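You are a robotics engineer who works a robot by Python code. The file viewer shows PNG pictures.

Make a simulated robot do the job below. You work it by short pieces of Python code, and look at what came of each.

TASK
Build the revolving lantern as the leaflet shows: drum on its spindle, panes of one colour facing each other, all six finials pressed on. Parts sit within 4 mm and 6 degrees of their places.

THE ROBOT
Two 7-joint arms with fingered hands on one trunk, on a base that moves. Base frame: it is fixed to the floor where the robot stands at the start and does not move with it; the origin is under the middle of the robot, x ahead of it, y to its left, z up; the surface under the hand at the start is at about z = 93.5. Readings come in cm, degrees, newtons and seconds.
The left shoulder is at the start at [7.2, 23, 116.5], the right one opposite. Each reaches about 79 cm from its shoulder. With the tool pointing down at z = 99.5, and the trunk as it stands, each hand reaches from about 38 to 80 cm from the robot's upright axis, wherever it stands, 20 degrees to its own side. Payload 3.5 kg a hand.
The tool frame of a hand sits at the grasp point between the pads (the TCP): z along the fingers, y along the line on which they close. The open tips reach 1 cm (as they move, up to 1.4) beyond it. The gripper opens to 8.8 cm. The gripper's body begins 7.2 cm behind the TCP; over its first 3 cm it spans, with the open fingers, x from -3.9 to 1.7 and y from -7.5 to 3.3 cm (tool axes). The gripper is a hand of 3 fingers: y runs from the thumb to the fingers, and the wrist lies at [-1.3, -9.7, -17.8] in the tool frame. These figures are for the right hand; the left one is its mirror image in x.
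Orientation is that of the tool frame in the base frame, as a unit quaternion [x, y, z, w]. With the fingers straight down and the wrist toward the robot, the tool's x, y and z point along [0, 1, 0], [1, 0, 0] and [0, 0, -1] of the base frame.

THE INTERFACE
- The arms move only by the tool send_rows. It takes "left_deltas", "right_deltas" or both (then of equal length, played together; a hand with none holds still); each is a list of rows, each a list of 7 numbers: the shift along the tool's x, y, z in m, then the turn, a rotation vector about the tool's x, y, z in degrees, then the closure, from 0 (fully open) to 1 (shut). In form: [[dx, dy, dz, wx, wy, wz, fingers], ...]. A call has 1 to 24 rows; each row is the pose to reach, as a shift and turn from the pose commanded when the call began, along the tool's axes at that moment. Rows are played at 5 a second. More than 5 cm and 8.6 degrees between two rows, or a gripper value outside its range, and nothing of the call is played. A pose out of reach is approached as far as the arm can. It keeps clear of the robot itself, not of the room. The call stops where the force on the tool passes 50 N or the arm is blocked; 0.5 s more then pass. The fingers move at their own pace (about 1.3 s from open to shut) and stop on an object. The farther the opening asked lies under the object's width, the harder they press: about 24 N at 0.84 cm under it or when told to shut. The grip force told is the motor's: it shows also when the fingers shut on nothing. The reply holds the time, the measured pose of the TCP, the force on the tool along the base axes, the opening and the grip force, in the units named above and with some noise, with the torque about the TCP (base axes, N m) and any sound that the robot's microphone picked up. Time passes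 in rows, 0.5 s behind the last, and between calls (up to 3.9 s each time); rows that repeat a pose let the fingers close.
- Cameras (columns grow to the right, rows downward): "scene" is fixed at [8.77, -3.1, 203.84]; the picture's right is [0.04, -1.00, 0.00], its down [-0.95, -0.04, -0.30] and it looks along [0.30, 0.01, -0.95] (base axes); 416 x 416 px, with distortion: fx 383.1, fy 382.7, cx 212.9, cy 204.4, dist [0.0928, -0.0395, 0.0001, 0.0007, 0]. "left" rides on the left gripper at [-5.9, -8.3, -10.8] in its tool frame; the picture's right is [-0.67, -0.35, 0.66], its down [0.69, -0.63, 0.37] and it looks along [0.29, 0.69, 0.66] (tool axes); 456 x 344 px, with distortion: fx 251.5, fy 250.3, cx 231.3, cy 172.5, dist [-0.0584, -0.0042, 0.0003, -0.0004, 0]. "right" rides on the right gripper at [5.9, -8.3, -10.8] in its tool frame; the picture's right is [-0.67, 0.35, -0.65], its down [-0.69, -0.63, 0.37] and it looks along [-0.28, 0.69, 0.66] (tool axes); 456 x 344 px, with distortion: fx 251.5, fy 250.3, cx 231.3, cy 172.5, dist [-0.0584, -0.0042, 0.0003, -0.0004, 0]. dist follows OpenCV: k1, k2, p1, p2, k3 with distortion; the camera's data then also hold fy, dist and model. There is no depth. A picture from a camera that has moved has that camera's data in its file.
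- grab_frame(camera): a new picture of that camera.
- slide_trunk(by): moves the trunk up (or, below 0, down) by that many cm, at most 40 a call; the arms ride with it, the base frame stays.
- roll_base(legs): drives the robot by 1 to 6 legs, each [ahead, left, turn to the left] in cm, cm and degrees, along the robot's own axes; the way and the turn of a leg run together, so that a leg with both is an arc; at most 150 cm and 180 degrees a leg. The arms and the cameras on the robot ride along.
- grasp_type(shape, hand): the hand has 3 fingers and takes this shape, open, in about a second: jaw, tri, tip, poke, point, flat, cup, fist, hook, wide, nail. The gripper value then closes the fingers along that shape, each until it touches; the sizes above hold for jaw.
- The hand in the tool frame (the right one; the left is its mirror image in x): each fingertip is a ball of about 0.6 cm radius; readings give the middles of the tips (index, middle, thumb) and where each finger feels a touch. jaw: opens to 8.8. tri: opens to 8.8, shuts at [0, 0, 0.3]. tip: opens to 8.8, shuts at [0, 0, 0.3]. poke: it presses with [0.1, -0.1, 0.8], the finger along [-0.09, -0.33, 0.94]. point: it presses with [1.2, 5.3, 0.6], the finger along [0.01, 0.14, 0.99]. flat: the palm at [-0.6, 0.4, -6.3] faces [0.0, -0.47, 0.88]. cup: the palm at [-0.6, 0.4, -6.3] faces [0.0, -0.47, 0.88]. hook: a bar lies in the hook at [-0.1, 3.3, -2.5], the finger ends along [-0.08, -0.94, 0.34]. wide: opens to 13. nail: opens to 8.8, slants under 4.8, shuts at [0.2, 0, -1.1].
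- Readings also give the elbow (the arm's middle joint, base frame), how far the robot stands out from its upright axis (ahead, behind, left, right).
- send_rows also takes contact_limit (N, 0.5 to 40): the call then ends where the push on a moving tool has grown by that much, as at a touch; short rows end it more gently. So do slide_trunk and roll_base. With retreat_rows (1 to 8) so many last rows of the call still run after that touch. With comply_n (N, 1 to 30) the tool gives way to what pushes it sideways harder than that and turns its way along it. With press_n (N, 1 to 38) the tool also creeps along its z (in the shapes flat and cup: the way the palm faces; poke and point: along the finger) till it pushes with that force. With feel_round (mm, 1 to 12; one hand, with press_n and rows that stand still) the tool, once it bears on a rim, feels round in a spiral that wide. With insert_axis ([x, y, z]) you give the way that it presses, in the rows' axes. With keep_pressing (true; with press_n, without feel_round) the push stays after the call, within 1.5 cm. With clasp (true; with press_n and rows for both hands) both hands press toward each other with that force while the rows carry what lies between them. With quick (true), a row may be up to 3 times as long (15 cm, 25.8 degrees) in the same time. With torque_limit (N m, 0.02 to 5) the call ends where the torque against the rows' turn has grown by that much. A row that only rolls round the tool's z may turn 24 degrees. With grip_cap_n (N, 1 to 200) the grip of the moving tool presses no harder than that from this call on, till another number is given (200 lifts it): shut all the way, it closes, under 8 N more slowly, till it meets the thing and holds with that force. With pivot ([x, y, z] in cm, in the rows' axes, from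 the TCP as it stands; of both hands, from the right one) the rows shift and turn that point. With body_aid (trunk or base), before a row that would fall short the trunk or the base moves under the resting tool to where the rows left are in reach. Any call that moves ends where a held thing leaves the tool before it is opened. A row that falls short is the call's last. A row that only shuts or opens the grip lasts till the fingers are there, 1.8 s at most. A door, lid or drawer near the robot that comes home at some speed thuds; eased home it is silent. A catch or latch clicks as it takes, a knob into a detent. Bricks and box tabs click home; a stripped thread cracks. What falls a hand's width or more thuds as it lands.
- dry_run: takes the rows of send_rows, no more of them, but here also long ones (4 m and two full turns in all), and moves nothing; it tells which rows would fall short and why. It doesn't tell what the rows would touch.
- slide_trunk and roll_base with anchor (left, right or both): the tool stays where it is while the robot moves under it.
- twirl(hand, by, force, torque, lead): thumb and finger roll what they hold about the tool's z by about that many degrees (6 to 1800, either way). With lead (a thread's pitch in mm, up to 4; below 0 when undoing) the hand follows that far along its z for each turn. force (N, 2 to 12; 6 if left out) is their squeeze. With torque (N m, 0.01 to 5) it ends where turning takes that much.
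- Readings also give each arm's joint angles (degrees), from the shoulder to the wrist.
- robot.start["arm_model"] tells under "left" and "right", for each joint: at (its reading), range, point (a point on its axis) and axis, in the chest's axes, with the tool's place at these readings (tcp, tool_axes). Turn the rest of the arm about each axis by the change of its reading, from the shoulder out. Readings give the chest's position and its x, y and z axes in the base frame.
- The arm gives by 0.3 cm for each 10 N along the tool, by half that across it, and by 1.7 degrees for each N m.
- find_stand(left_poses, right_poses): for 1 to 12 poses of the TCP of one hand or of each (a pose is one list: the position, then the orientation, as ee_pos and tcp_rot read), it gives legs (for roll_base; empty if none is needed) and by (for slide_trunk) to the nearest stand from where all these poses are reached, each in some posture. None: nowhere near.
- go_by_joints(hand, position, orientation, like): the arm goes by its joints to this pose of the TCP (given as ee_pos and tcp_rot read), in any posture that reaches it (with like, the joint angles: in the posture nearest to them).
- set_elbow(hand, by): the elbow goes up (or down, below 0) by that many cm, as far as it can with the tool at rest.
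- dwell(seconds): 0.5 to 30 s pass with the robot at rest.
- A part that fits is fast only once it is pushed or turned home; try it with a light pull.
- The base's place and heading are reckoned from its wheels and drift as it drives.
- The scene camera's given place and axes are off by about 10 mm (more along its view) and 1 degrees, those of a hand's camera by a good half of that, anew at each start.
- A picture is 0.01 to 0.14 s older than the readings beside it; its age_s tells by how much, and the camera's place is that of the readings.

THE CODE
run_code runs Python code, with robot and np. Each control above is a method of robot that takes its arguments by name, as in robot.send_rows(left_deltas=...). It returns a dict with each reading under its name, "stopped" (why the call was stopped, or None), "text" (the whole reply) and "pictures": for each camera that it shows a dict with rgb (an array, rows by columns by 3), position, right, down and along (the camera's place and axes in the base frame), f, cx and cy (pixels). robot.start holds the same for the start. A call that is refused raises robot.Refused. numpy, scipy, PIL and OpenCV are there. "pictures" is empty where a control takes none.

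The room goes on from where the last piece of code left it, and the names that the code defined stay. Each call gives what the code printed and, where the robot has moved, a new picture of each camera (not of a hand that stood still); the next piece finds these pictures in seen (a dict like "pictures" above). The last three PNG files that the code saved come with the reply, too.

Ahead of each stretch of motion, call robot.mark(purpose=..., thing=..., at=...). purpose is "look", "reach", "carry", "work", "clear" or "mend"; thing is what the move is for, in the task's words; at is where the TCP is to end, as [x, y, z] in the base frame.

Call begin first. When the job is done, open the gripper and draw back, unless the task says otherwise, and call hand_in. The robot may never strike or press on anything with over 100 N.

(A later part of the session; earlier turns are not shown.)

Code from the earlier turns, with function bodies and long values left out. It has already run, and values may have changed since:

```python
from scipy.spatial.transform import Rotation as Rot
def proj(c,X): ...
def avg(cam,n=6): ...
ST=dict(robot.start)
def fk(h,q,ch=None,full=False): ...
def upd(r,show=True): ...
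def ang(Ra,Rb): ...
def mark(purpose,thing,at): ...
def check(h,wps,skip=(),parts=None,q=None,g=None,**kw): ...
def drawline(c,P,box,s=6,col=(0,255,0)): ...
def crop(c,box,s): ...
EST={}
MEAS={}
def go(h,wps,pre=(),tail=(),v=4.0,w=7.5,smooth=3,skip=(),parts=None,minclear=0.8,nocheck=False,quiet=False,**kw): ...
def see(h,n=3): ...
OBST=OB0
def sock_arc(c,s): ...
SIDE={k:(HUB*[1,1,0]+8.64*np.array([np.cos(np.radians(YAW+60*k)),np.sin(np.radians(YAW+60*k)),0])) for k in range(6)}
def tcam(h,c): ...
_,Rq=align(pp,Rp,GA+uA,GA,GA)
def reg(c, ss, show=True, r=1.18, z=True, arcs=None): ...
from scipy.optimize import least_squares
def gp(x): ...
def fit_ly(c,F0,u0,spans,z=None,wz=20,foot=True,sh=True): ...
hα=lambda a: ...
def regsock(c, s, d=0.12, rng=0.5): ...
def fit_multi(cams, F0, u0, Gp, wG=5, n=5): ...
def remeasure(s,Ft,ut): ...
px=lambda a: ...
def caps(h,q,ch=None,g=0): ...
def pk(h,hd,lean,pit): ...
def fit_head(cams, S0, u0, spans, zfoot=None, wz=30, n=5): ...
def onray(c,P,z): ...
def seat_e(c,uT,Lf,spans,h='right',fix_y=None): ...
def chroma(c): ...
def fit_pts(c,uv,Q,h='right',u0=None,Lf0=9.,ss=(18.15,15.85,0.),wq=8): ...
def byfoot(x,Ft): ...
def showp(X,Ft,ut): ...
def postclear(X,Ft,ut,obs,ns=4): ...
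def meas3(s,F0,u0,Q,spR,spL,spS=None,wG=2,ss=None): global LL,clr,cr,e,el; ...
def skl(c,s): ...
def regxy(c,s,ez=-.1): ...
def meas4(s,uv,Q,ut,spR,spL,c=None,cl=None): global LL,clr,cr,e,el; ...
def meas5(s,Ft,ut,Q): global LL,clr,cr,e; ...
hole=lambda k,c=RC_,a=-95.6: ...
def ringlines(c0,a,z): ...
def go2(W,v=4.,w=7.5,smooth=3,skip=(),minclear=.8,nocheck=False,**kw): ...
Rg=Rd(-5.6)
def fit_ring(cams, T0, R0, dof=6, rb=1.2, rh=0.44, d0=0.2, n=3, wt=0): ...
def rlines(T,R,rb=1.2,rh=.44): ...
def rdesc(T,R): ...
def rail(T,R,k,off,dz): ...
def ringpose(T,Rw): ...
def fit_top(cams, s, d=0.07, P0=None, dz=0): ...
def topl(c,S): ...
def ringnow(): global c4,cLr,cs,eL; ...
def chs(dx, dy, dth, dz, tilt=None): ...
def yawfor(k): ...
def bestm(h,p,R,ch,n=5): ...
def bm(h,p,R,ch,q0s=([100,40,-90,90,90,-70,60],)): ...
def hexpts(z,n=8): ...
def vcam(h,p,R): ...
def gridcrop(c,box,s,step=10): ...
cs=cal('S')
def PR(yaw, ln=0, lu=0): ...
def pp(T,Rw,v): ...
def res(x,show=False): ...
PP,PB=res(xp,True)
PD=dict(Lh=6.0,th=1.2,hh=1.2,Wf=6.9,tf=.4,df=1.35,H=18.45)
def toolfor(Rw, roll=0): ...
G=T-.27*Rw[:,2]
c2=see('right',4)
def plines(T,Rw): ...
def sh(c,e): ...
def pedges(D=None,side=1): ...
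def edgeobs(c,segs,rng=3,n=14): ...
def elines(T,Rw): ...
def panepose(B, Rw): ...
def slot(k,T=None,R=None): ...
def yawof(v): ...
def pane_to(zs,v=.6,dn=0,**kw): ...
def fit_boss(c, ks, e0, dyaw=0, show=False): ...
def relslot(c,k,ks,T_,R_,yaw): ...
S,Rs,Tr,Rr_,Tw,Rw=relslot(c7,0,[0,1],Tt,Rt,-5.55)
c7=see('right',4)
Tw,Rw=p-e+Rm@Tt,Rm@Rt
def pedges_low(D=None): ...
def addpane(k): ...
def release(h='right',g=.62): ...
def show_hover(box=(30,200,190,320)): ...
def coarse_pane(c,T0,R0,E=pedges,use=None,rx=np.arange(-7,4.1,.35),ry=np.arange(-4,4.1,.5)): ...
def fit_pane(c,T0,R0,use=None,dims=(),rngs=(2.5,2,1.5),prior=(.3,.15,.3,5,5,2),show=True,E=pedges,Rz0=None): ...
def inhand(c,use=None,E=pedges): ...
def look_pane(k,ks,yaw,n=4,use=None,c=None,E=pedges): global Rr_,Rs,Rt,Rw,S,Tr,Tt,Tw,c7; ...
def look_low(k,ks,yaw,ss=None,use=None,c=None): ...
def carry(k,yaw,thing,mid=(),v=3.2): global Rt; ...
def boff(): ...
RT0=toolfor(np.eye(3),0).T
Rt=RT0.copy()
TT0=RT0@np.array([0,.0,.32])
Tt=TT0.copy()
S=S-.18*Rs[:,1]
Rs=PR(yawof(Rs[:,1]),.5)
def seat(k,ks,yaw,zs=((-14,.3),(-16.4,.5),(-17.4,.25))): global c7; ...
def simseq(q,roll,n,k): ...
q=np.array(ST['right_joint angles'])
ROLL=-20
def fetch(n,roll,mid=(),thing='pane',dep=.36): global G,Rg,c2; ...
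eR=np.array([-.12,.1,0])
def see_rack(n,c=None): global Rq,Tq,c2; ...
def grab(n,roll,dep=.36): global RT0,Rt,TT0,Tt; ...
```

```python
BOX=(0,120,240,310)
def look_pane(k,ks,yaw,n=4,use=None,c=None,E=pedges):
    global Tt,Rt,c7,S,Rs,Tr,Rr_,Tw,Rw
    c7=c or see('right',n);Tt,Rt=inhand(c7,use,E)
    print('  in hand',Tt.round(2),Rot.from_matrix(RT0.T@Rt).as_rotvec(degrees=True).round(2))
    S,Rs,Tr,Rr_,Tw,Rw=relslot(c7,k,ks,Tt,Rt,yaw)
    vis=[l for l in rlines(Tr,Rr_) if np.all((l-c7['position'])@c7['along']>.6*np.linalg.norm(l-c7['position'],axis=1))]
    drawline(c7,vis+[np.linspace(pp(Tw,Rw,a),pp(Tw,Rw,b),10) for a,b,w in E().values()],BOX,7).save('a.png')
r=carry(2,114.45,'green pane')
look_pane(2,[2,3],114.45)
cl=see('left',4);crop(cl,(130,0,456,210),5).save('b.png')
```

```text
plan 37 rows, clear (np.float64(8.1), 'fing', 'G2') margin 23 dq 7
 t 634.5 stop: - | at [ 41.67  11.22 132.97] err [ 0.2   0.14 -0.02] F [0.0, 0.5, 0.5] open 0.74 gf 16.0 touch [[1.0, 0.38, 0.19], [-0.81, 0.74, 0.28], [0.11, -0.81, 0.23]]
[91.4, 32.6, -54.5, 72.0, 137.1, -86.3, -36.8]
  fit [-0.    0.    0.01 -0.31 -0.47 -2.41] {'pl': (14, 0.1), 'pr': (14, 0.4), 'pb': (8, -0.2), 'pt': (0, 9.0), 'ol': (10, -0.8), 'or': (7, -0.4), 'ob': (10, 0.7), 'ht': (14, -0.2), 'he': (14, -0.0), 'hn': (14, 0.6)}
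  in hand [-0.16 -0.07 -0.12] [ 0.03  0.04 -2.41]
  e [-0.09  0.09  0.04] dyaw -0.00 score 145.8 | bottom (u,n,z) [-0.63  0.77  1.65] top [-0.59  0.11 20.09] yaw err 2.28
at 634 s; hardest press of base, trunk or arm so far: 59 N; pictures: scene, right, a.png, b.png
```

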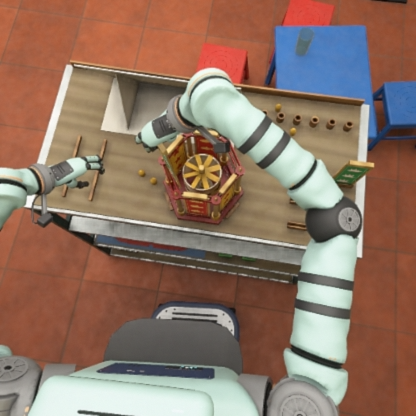

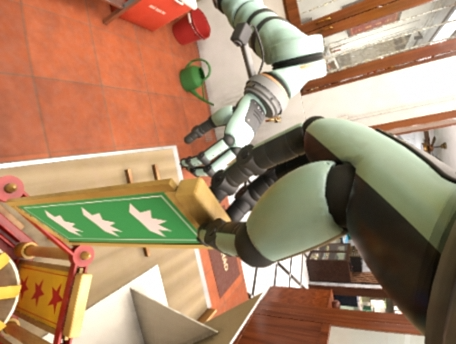

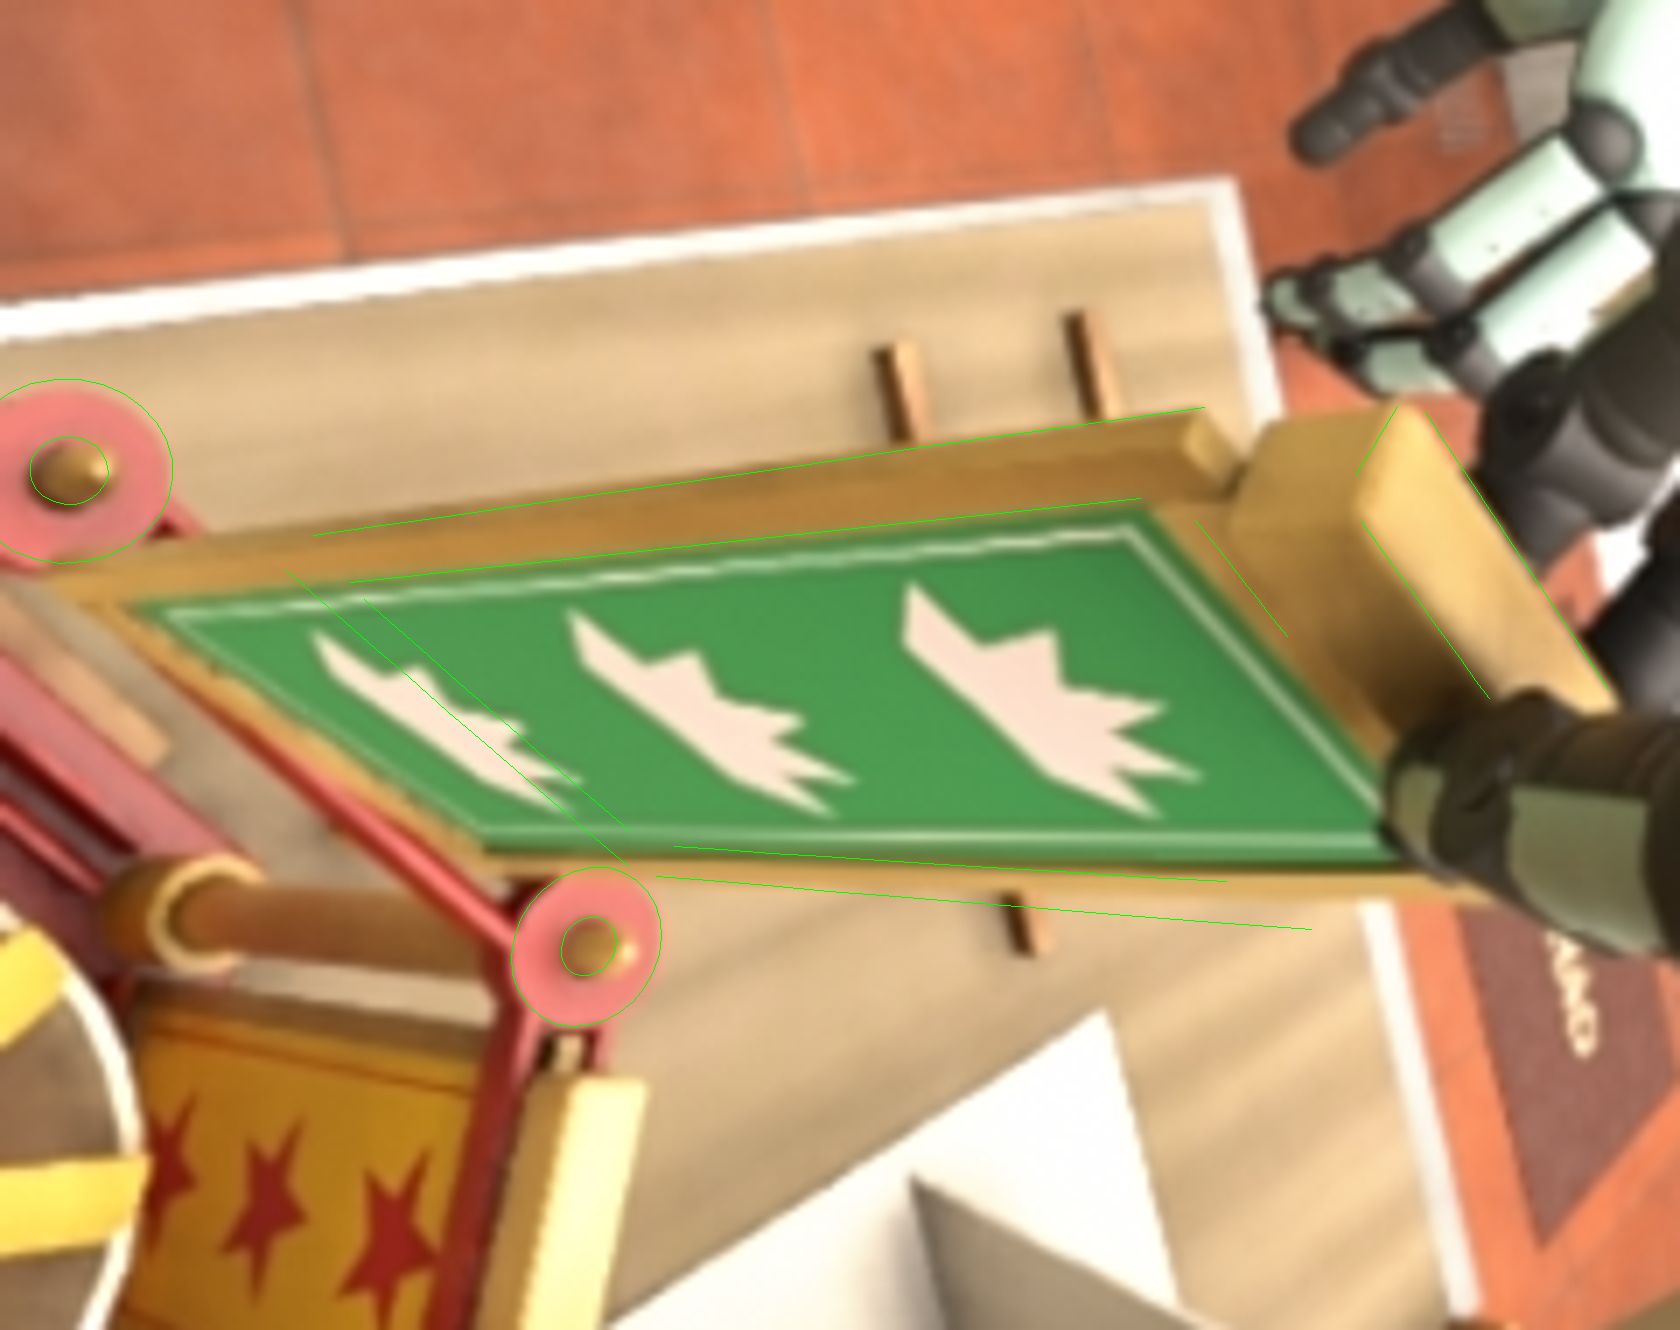

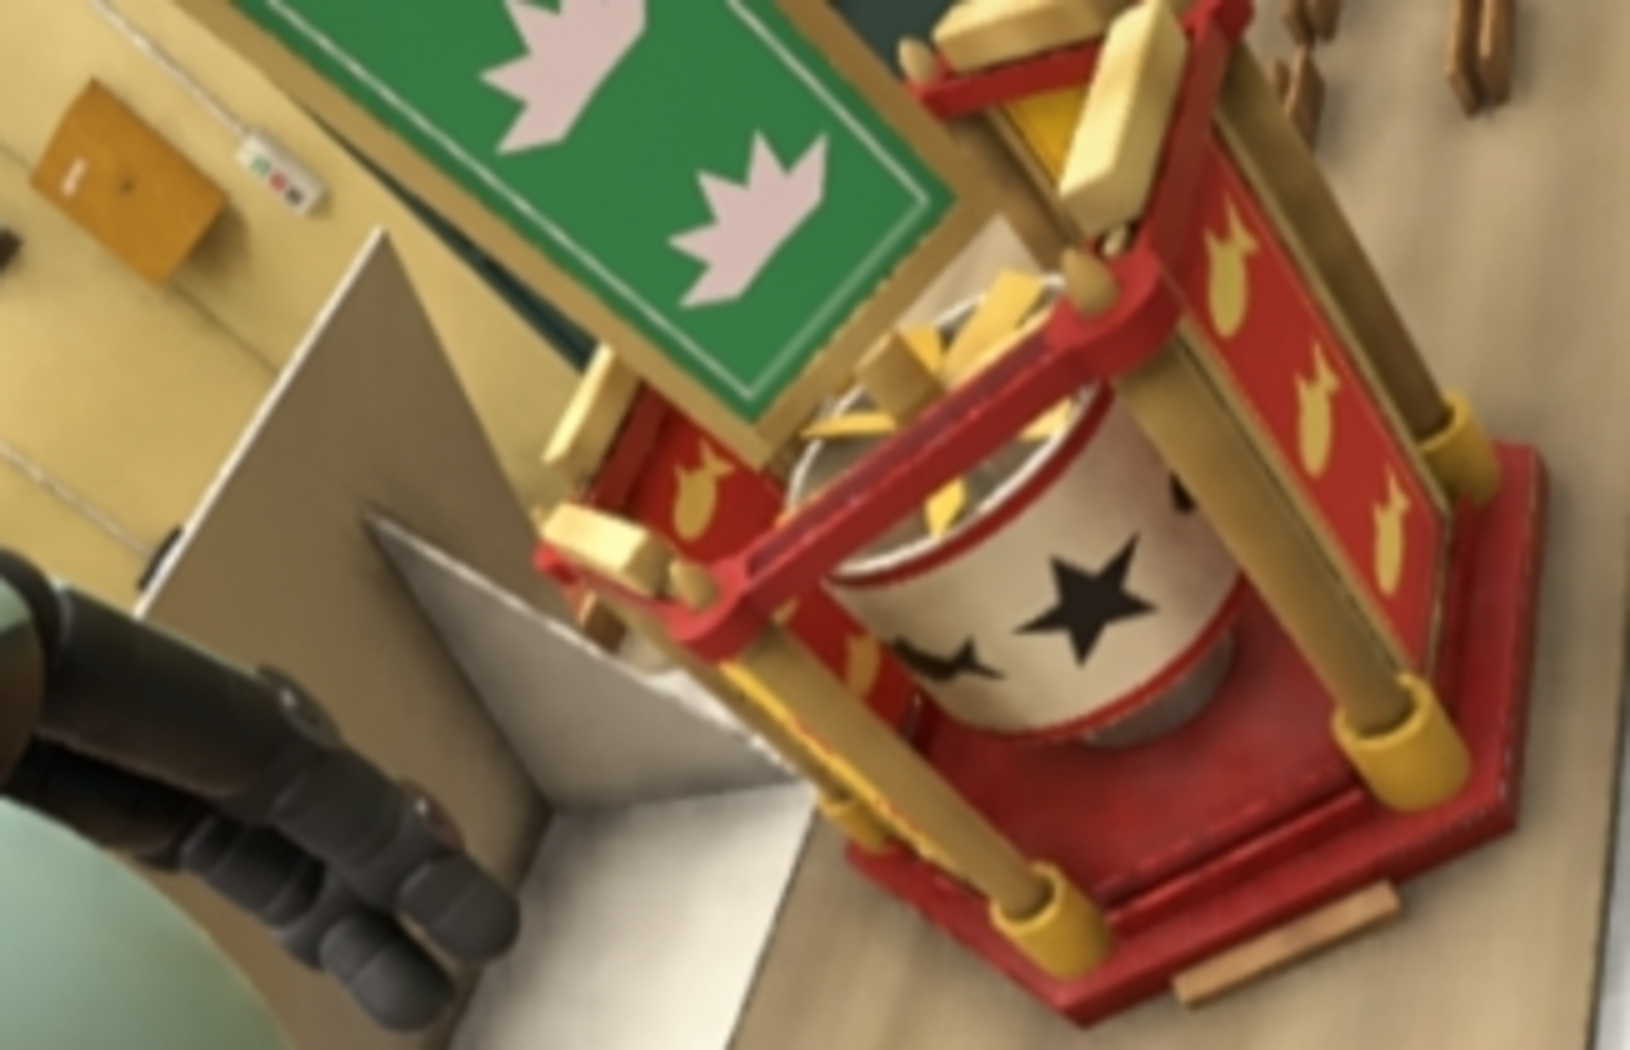

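```python
tc=tcam('right',c7);f_=PD['tf']/2;Wi,zt,zb,H,W_=PD['Wi'],PD['zt'],PD['zb'],PD['H'],PD['Wf']/2
clo,el=reg(cl,[2,3],arcs=[sock_arc(cl,k) for k in(2,3)]);p,Rm=MEAS['right'];e_=S-slot(2)
def f(x,left=1):
    T=x[:3];R=RT0@Rot.from_rotvec(np.radians(x[3:])).as_matrix();o=[]
    for v,uv in (((Wi,-f_,-zt),(163.5,192.1)),((Wi,-.1,-zb),(17.4,206.1)),((-Wi,0,-zb),(68.8,241.4)),((3.05,.58,-.04),(200.5,177)),((3.05,-.58,-.04),(193.3,192.5))): o+=list(proj(tc,pp(T,R,v))[0]-uv)
    for v,uv in (((-W_,f_,-H),(281.9,93.5)),((W_,f_,-H),(330.1,39.5))): o+=list(left*(proj(clo,p-e_+Rm@pp(T,R,v))[0]-uv))
    return np.r_[o,(T[1]+.1)/.1]
for left in(0,.5):
    s=least_squares(f,np.r_[TT0,0,0,0],args=(left,));print(s.x.round(2),s.fun.round(1))
Tt,Rt,_=fit_pane(tc,s.x[:3],RT0@Rot.from_rotvec(np.radians(s.x[3:])).as_matrix(),prior=(.3,.08,.2,5,5,5));print(Tt,Rot.from_matrix(RT0.T@Rt).as_rotvec(degrees=True))
S,Rs,Tr,Rr_,Tw,Rw=relslot(c7,2,[2,3],Tt,Rt,114.45)
drawline(c7,elines(Tw,Rw),BOX,7).save('a.png');drawline(clo,plines(Tw-e_,Rw),(130,0,400,160),6).save('b.png');print(ST['right_fingertips'])
```

```text
reg [-0.16  0.25  0.1 ] 24.6
[-0.04 -0.08 -0.08 -5.14 -4.91 -7.01] [ 0.6  0.2 -0.3 -0.6  0.3  0.6 -0.4 -0.8 -0.2  0.7 -0.   0.   0.   0.   0.2]
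[-0.   -0.15 -0.22 -5.03 -4.84 -7.6 ] [ 0.5  0.2 -1.  -0.5  0.4  0.3 -0.1 -1.1  0.1  0.8 -0.5  0.4  0.5  1.4 -0.5]
  fit [ 0.19 -0.08  0.11  0.1   0.16 -0.3 ] {'pl': (14, -0.1), 'pr': (14, 0.3), 'pb': (14, 0.1), 'pt': (14, -0.1), 'ol': (14, -0.0), 'or': (12, -1.0), 'ob': (14, 0.0), 'ht': (14, 0.1), 'he': (14, -0.0), 'hn': (14, 0.5)}
[ 0.11 -0.24 -0.41] [-4.91 -4.7  -7.9 ]
  e [-0.09  0.09  0.04] dyaw -0.00 score 145.8 | bottom (u,n,z) [ 1.14 -1.09  1.9 ] top [-0.23 -0.07 20.27] yaw err 7.96
[[0.95, 0.6, 0.21], [-0.91, 1.01, 0.44], [0.14, -1.1, 0.3]]
at 634 s; hardest press of base, trunk or arm so far: 59 N; pictures: a.png, b.png
```

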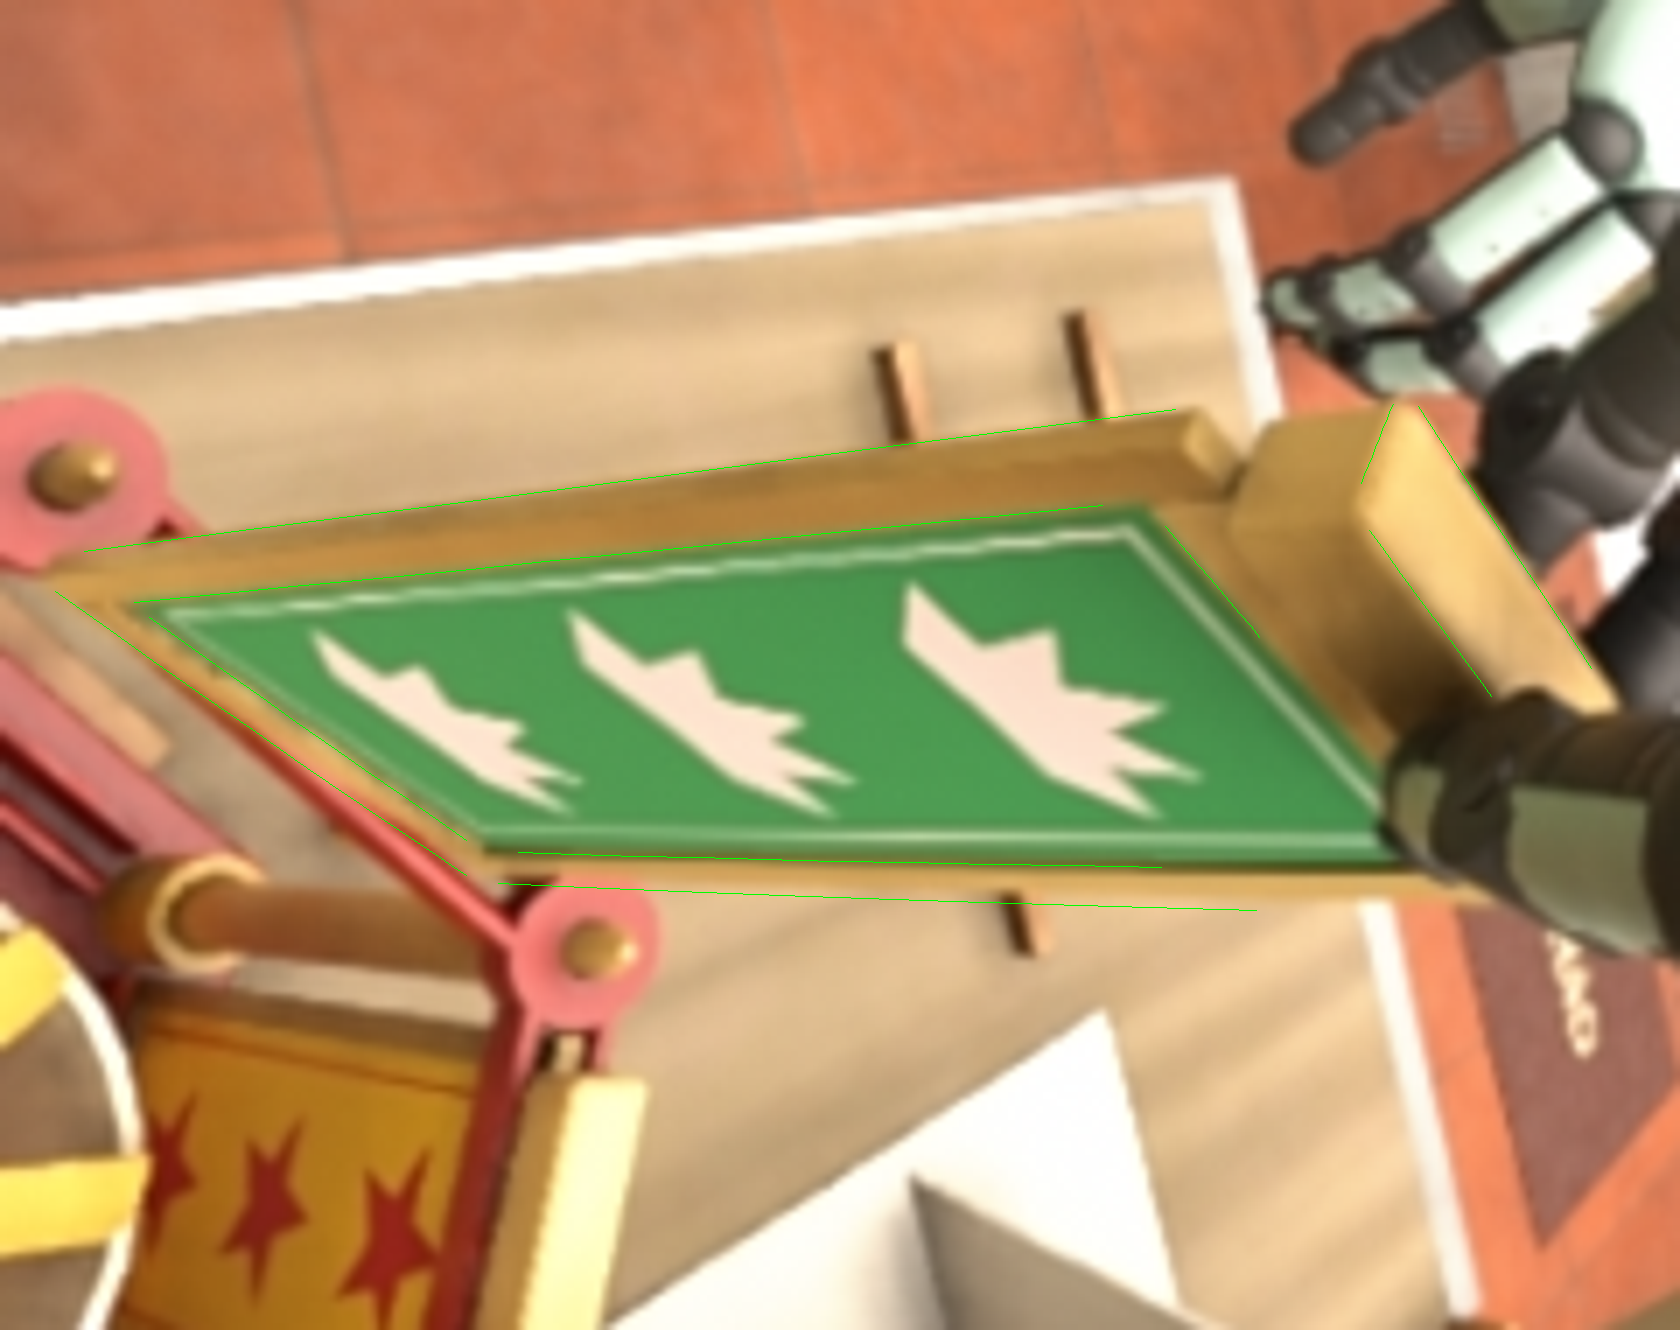

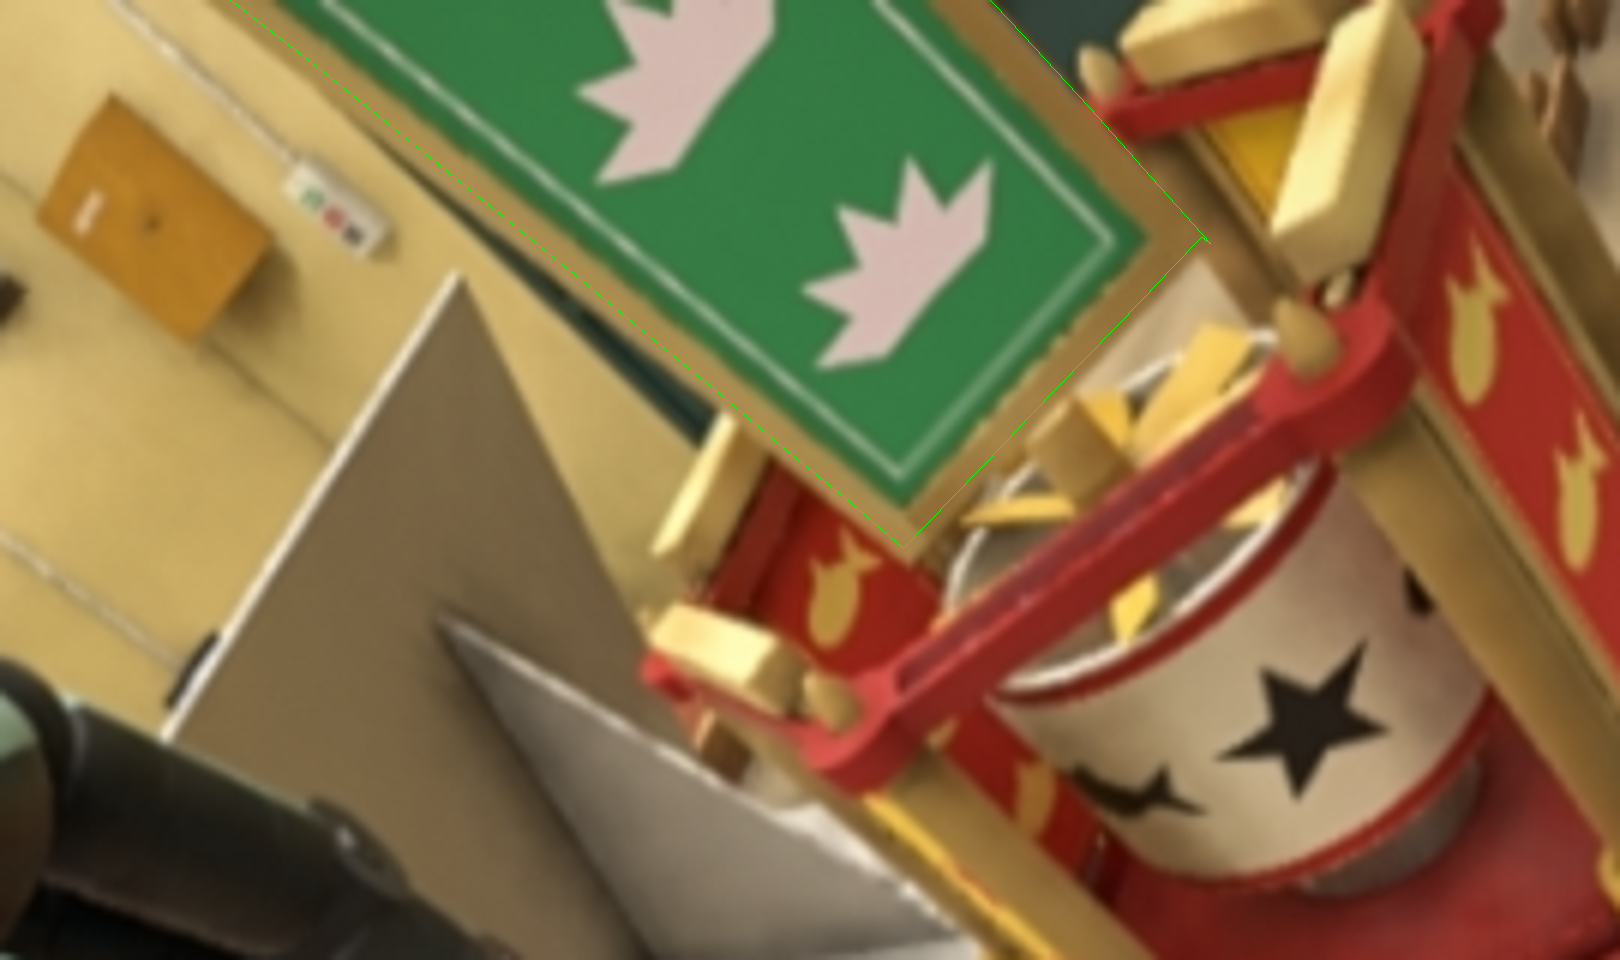

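```python
def track(c,E=pedges,use=None):
    tc=tcam('right',c);T_,R_,_=fit_pane(tc,Tt,Rt,use=['ht','he','hn','pt'],prior=(.2,.05,.2,1,1,1.5),rngs=(3.5,2.5),show=False)
    R_=coarse_pane(tc,T_,R_,use=use,E=E,rx=np.arange(-2.5,2.6,.25),ry=np.arange(-2.5,2.6,.35));return fit_pane(tc,T_,R_,prior=(.2,.04,.15,5,5,3),use=use,E=E)[:2]
inhand0=inhand;inhand=lambda c,use=None,E=pedges:track(c,E,use)
Tt=Tt+Rt@np.array([-.05,.05,-.08])
r=pane_to([(1.6,.35),(.8,.4)],contact_limit=2.5,w=2.5)
look_pane(2,[2,3],114.45);print(ST['right_fingertips'])
cl=see('left',4);clo,el=reg(cl,[2,3],arcs=[sock_arc(cl,k) for k in(2,3)]);drawline(clo,plines(Tw-(S-slot(2)),Rw),(130,0,400,160),6).save('b.png')
```

```text
plan 8 rows, clear (np.float64(17.4), 'fing2', 'q3') margin 32 dq 3
 t 636.4 stop: - | at [ 41.43  11.19 132.1 ] err [-0.05  0.07  0.03] F [0.0, 0.2, -0.6] open 0.65 gf 15.6 touch [[0.08, 0.6, 0.29], [-0.78, 0.44, 0.16], [0.18, -0.66, 0.23]]
  fit [ 0.02 -0.01 -0.03  0.21  0.47 -0.41] {'pl': (2, 0.5), 'pr': (10, 0.1), 'pb': (14, 0.5), 'pt': (0, 9.0), 'ol': (8, -0.4), 'or': (12, 0.0), 'ob': (13, -0.5), 'ht': (6, -0.0), 'he': (0, 9.0), 'hn': (0, 9.0)}
  in hand [ 0.18 -0.22 -0.24] [-5.26 -6.79 -8.09]
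  e [ 0.06  0.2  -0.07] dyaw 0.26 score 109.6 | bottom (u,n,z) [0.95 0.01 0.86] top [ 0.23  0.03 19.3 ] yaw err 0.06
[[0.1, 0.89, 0.23], [-0.89, 0.73, 0.23], [0.13, -0.96, 0.23]]
  reg [-0.17  0.27  0.12] 23.5
at 636 s; hardest press of base, trunk or arm so far: 59 N; pictures: scene, right, a.png, b.png
```

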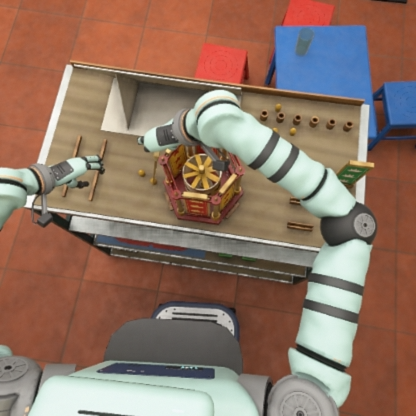

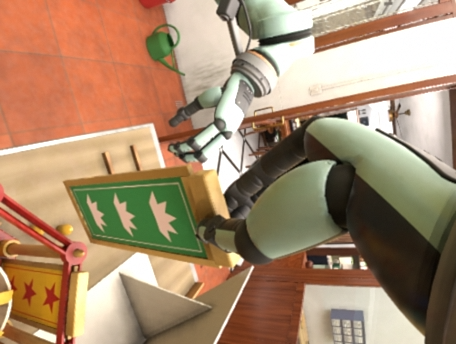

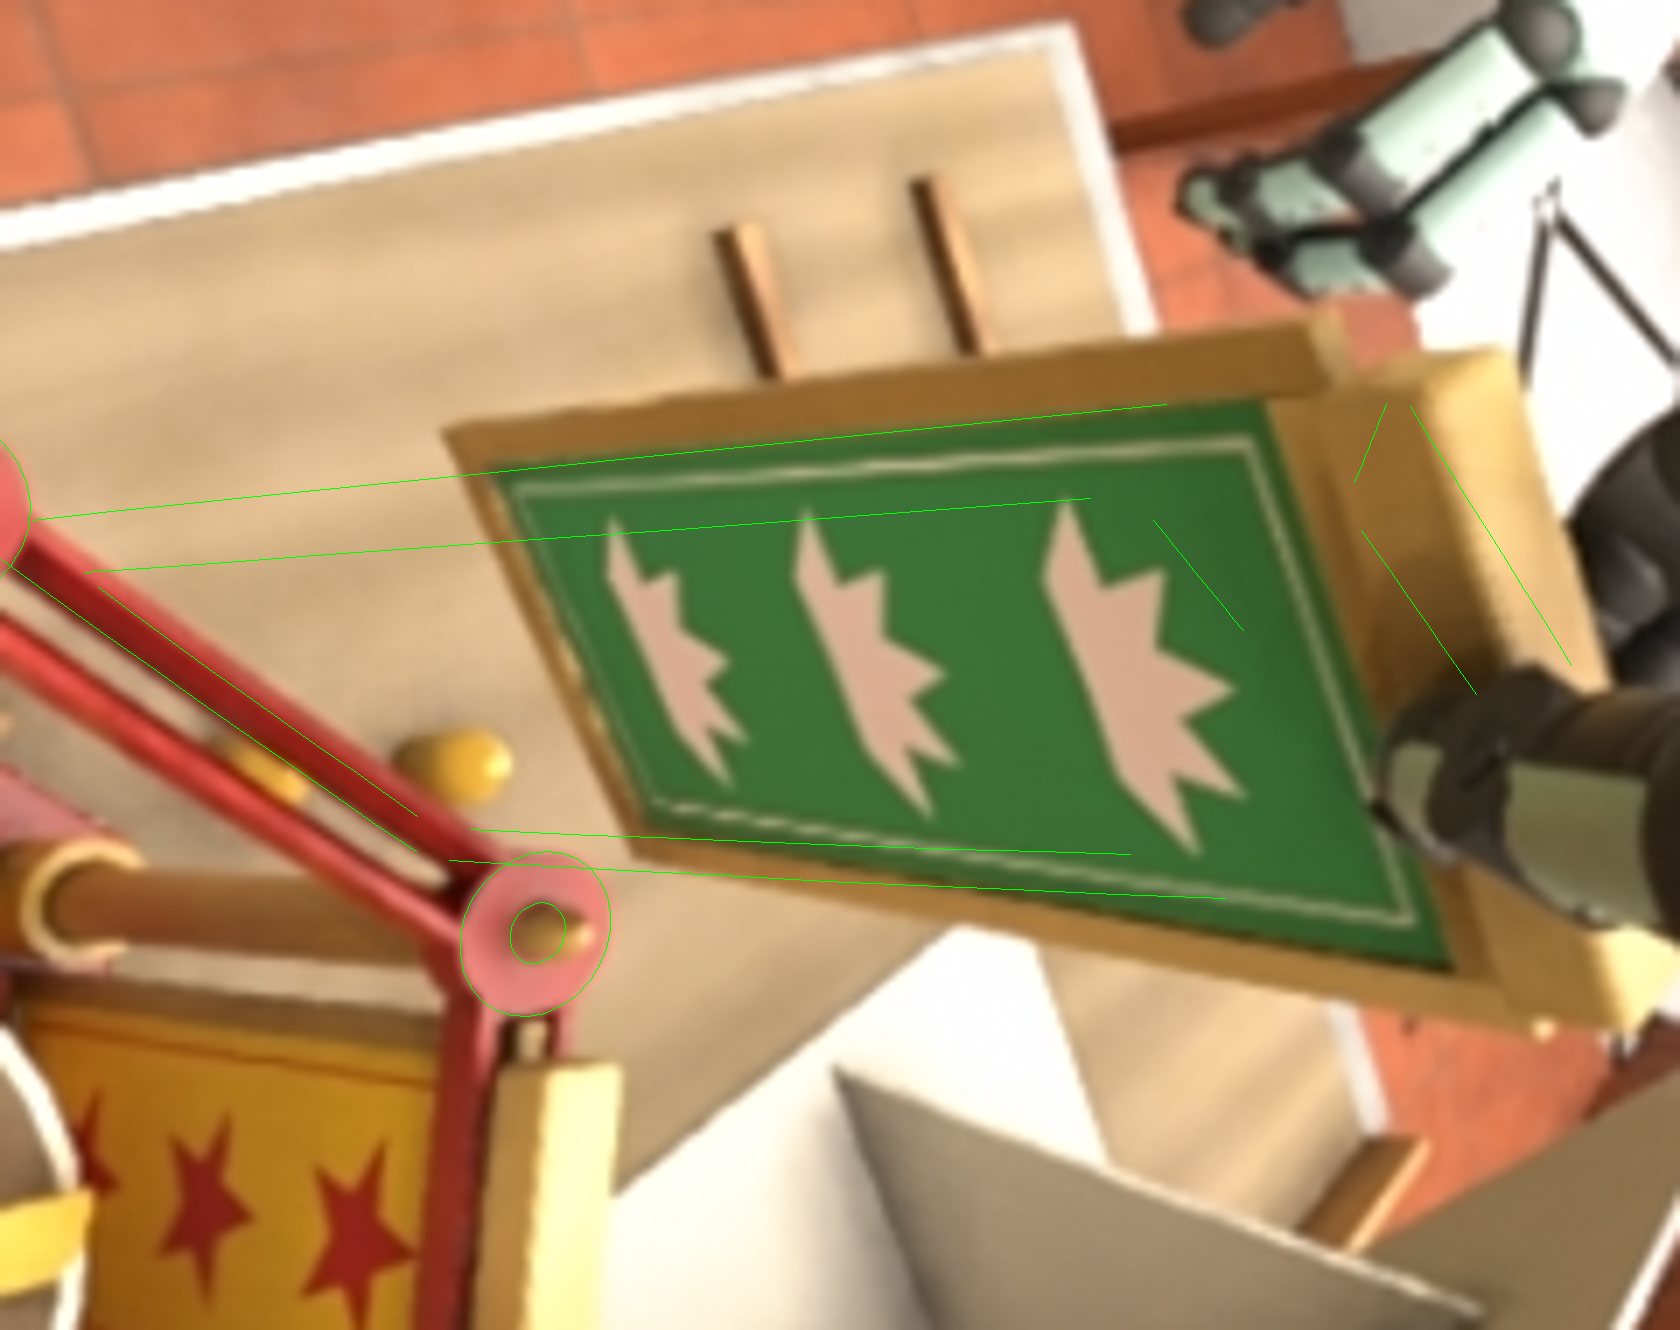

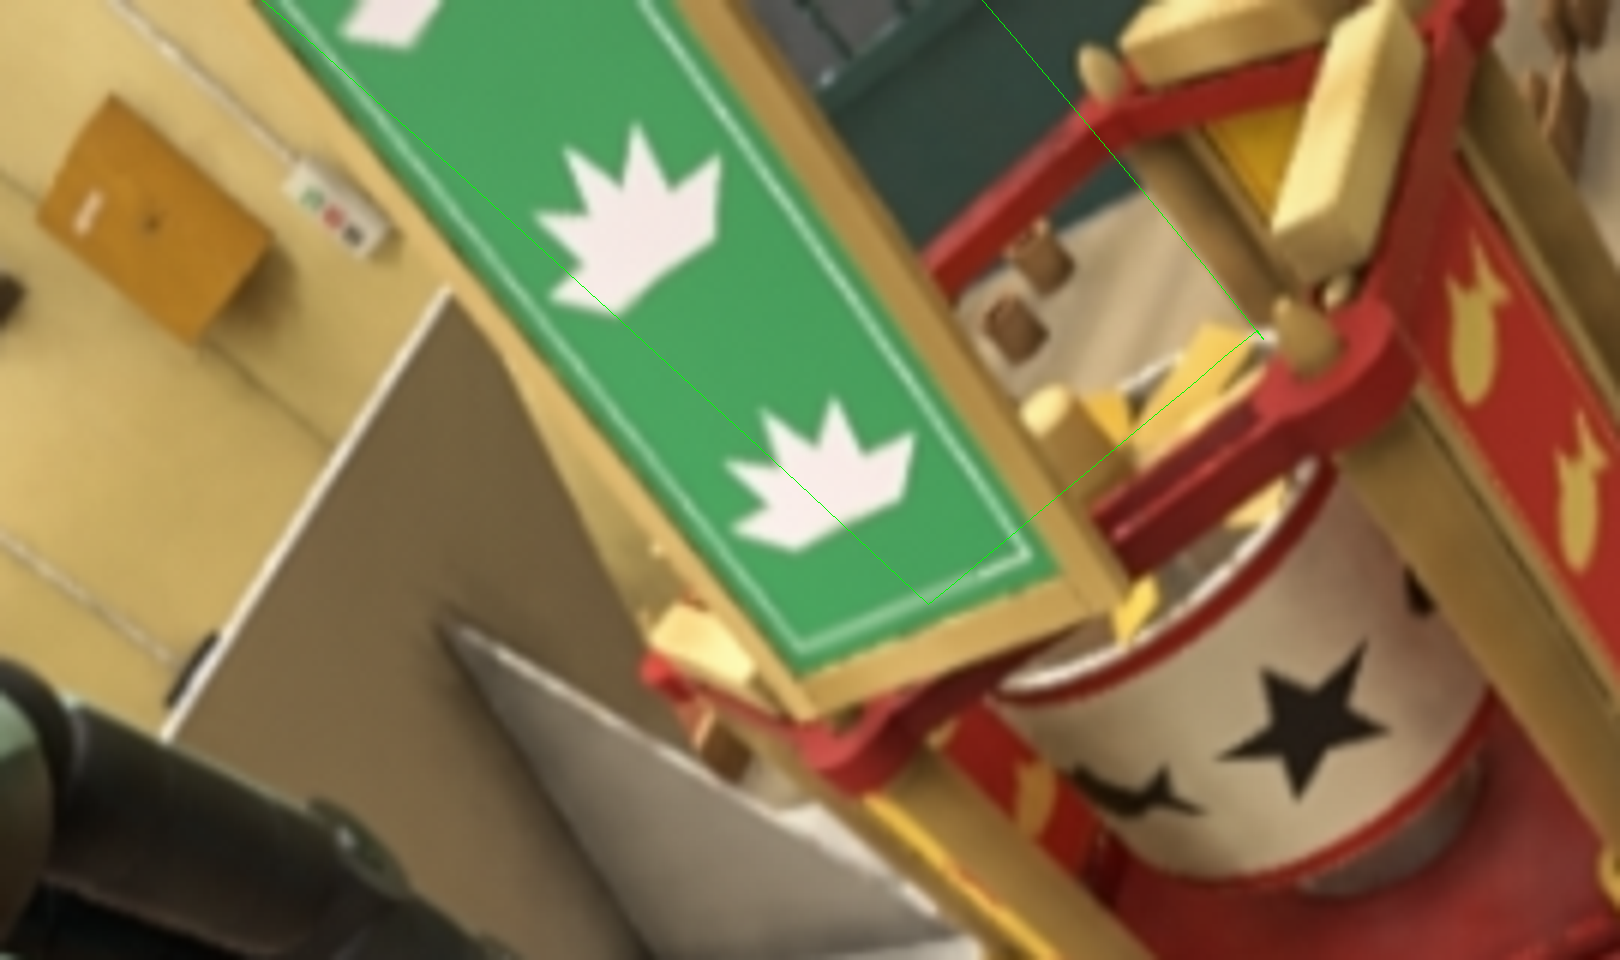

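```python
tc=tcam('right',c7);p,Rm=MEAS['right'];e_=np.array([0,.15,0])
def f(x,left=1):
    T=x[:3];R=RT0@Rot.from_rotvec(np.radians(x[3:])).as_matrix();o=[]
    for v,uv in (((Wi,-f_,-zt),(180.2,176.6)),((Wi,-.1,-zb),(69.5,186.6)),((-Wi,0,-zb),(93.1,239.2)),((-Wi,-.1,-zt),(206.9,257.8)),((3.05,.58,-.04),(214.5,169.5)),((3.05,-.58,-.04),(202.6,174.5)),((-3.05,-.58,-.04),(231.6,266.6)),((W_,-f_,-H),(62.6,180.9)),((-W_,-f_,-H),(89.8,242.1))): o+=list(proj(tc,pp(T,R,v))[0]-uv)
    for v,uv in (((-W_,f_,-H),(264.2,119.8)),((W_,f_,-H),(314.5,101.2))): o+=list(left*(proj(clo,p-e_+Rm@pp(T,R,v))[0]-uv))
    return np.r_[o]
for left in(0,.5):
    s=least_squares(f,np.r_[TT0,10,0,10],args=(left,));print(s.x.round(2),s.fun.round(1))
Tt,Rt,_=fit_pane(tc,s.x[:3],RT0@Rot.from_rotvec(np.radians(s.x[3:])).as_matrix(),prior=(.2,.08,.15,5,5,5));print(Tt,Rot.from_matrix(RT0.T@Rt).as_rotvec(degrees=True))
S,Rs,Tr,Rr_,Tw,Rw=relslot(c7,2,[1,2],Tt,Rt,114.45)
print('touch in pane',((np.array(ST['right_touch'])-Tt)@Rt).round(2).tolist(),'tips',((np.array(ST['right_fingertips'])-Tt)@Rt).round(2).tolist())
drawline(c7,elines(Tw,Rw),(40,130,280,300),7).save('a.png');cs['rgb']=avg('scene',4)['rgb'];crop(cs,(120,90,260,230),8).save('b.png')
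```

```text
[-0.28  0.22  0.18  3.6  -0.74 19.5 ] [ 0.8  0.4 -0.5 -0.  -0.7 -1.6  1.3 -0.6 -0.2 -1.5 -0.2  0.5 -1.3  1.   0.7  1.5  0.   0.3 -0.   0.   0.   0. ]
[-0.23  0.11  0.02  3.8  -0.61 19.37] [ 0.6  0.2 -0.8 -0.1 -0.6 -1.5  1.7 -0.  -0.  -1.9 -0.2  0.1 -0.7  1.8  0.4  1.4  0.1  0.4 -0.3  1.3  1.6  1.3]
  fit [ 0.09 -0.15  0.15  0.29  0.11  0.21] {'pl': (14, -0.0), 'pr': (14, 0.6), 'pb': (14, 0.1), 'pt': (14, -0.5), 'ol': (13, -0.6), 'or': (14, -0.1), 'ob': (14, 0.1), 'ht': (13, 0.5), 'he': (11, -0.4), 'hn': (14, 0.6)}
[-0.15 -0.01 -0.16] [ 4.07 -0.45 19.59]
  e [-0.12  0.18  0.04] dyaw -0.84 score 107.4 | bottom (u,n,z) [-2.07  2.95  1.11] top [-0.29  0.13 19.26] yaw err -26.39
touch in pane [[0.25, 0.52, -0.54], [-0.51, 0.66, -0.12], [-0.06, -0.7, -0.43]] tips [[0.39, 0.78, -0.51], [-0.53, 0.97, -0.17], [-0.2, -0.96, -0.39]]
at 636 s; hardest press of base, trunk or arm so far: 59 N; pictures: a.png, b.png
```

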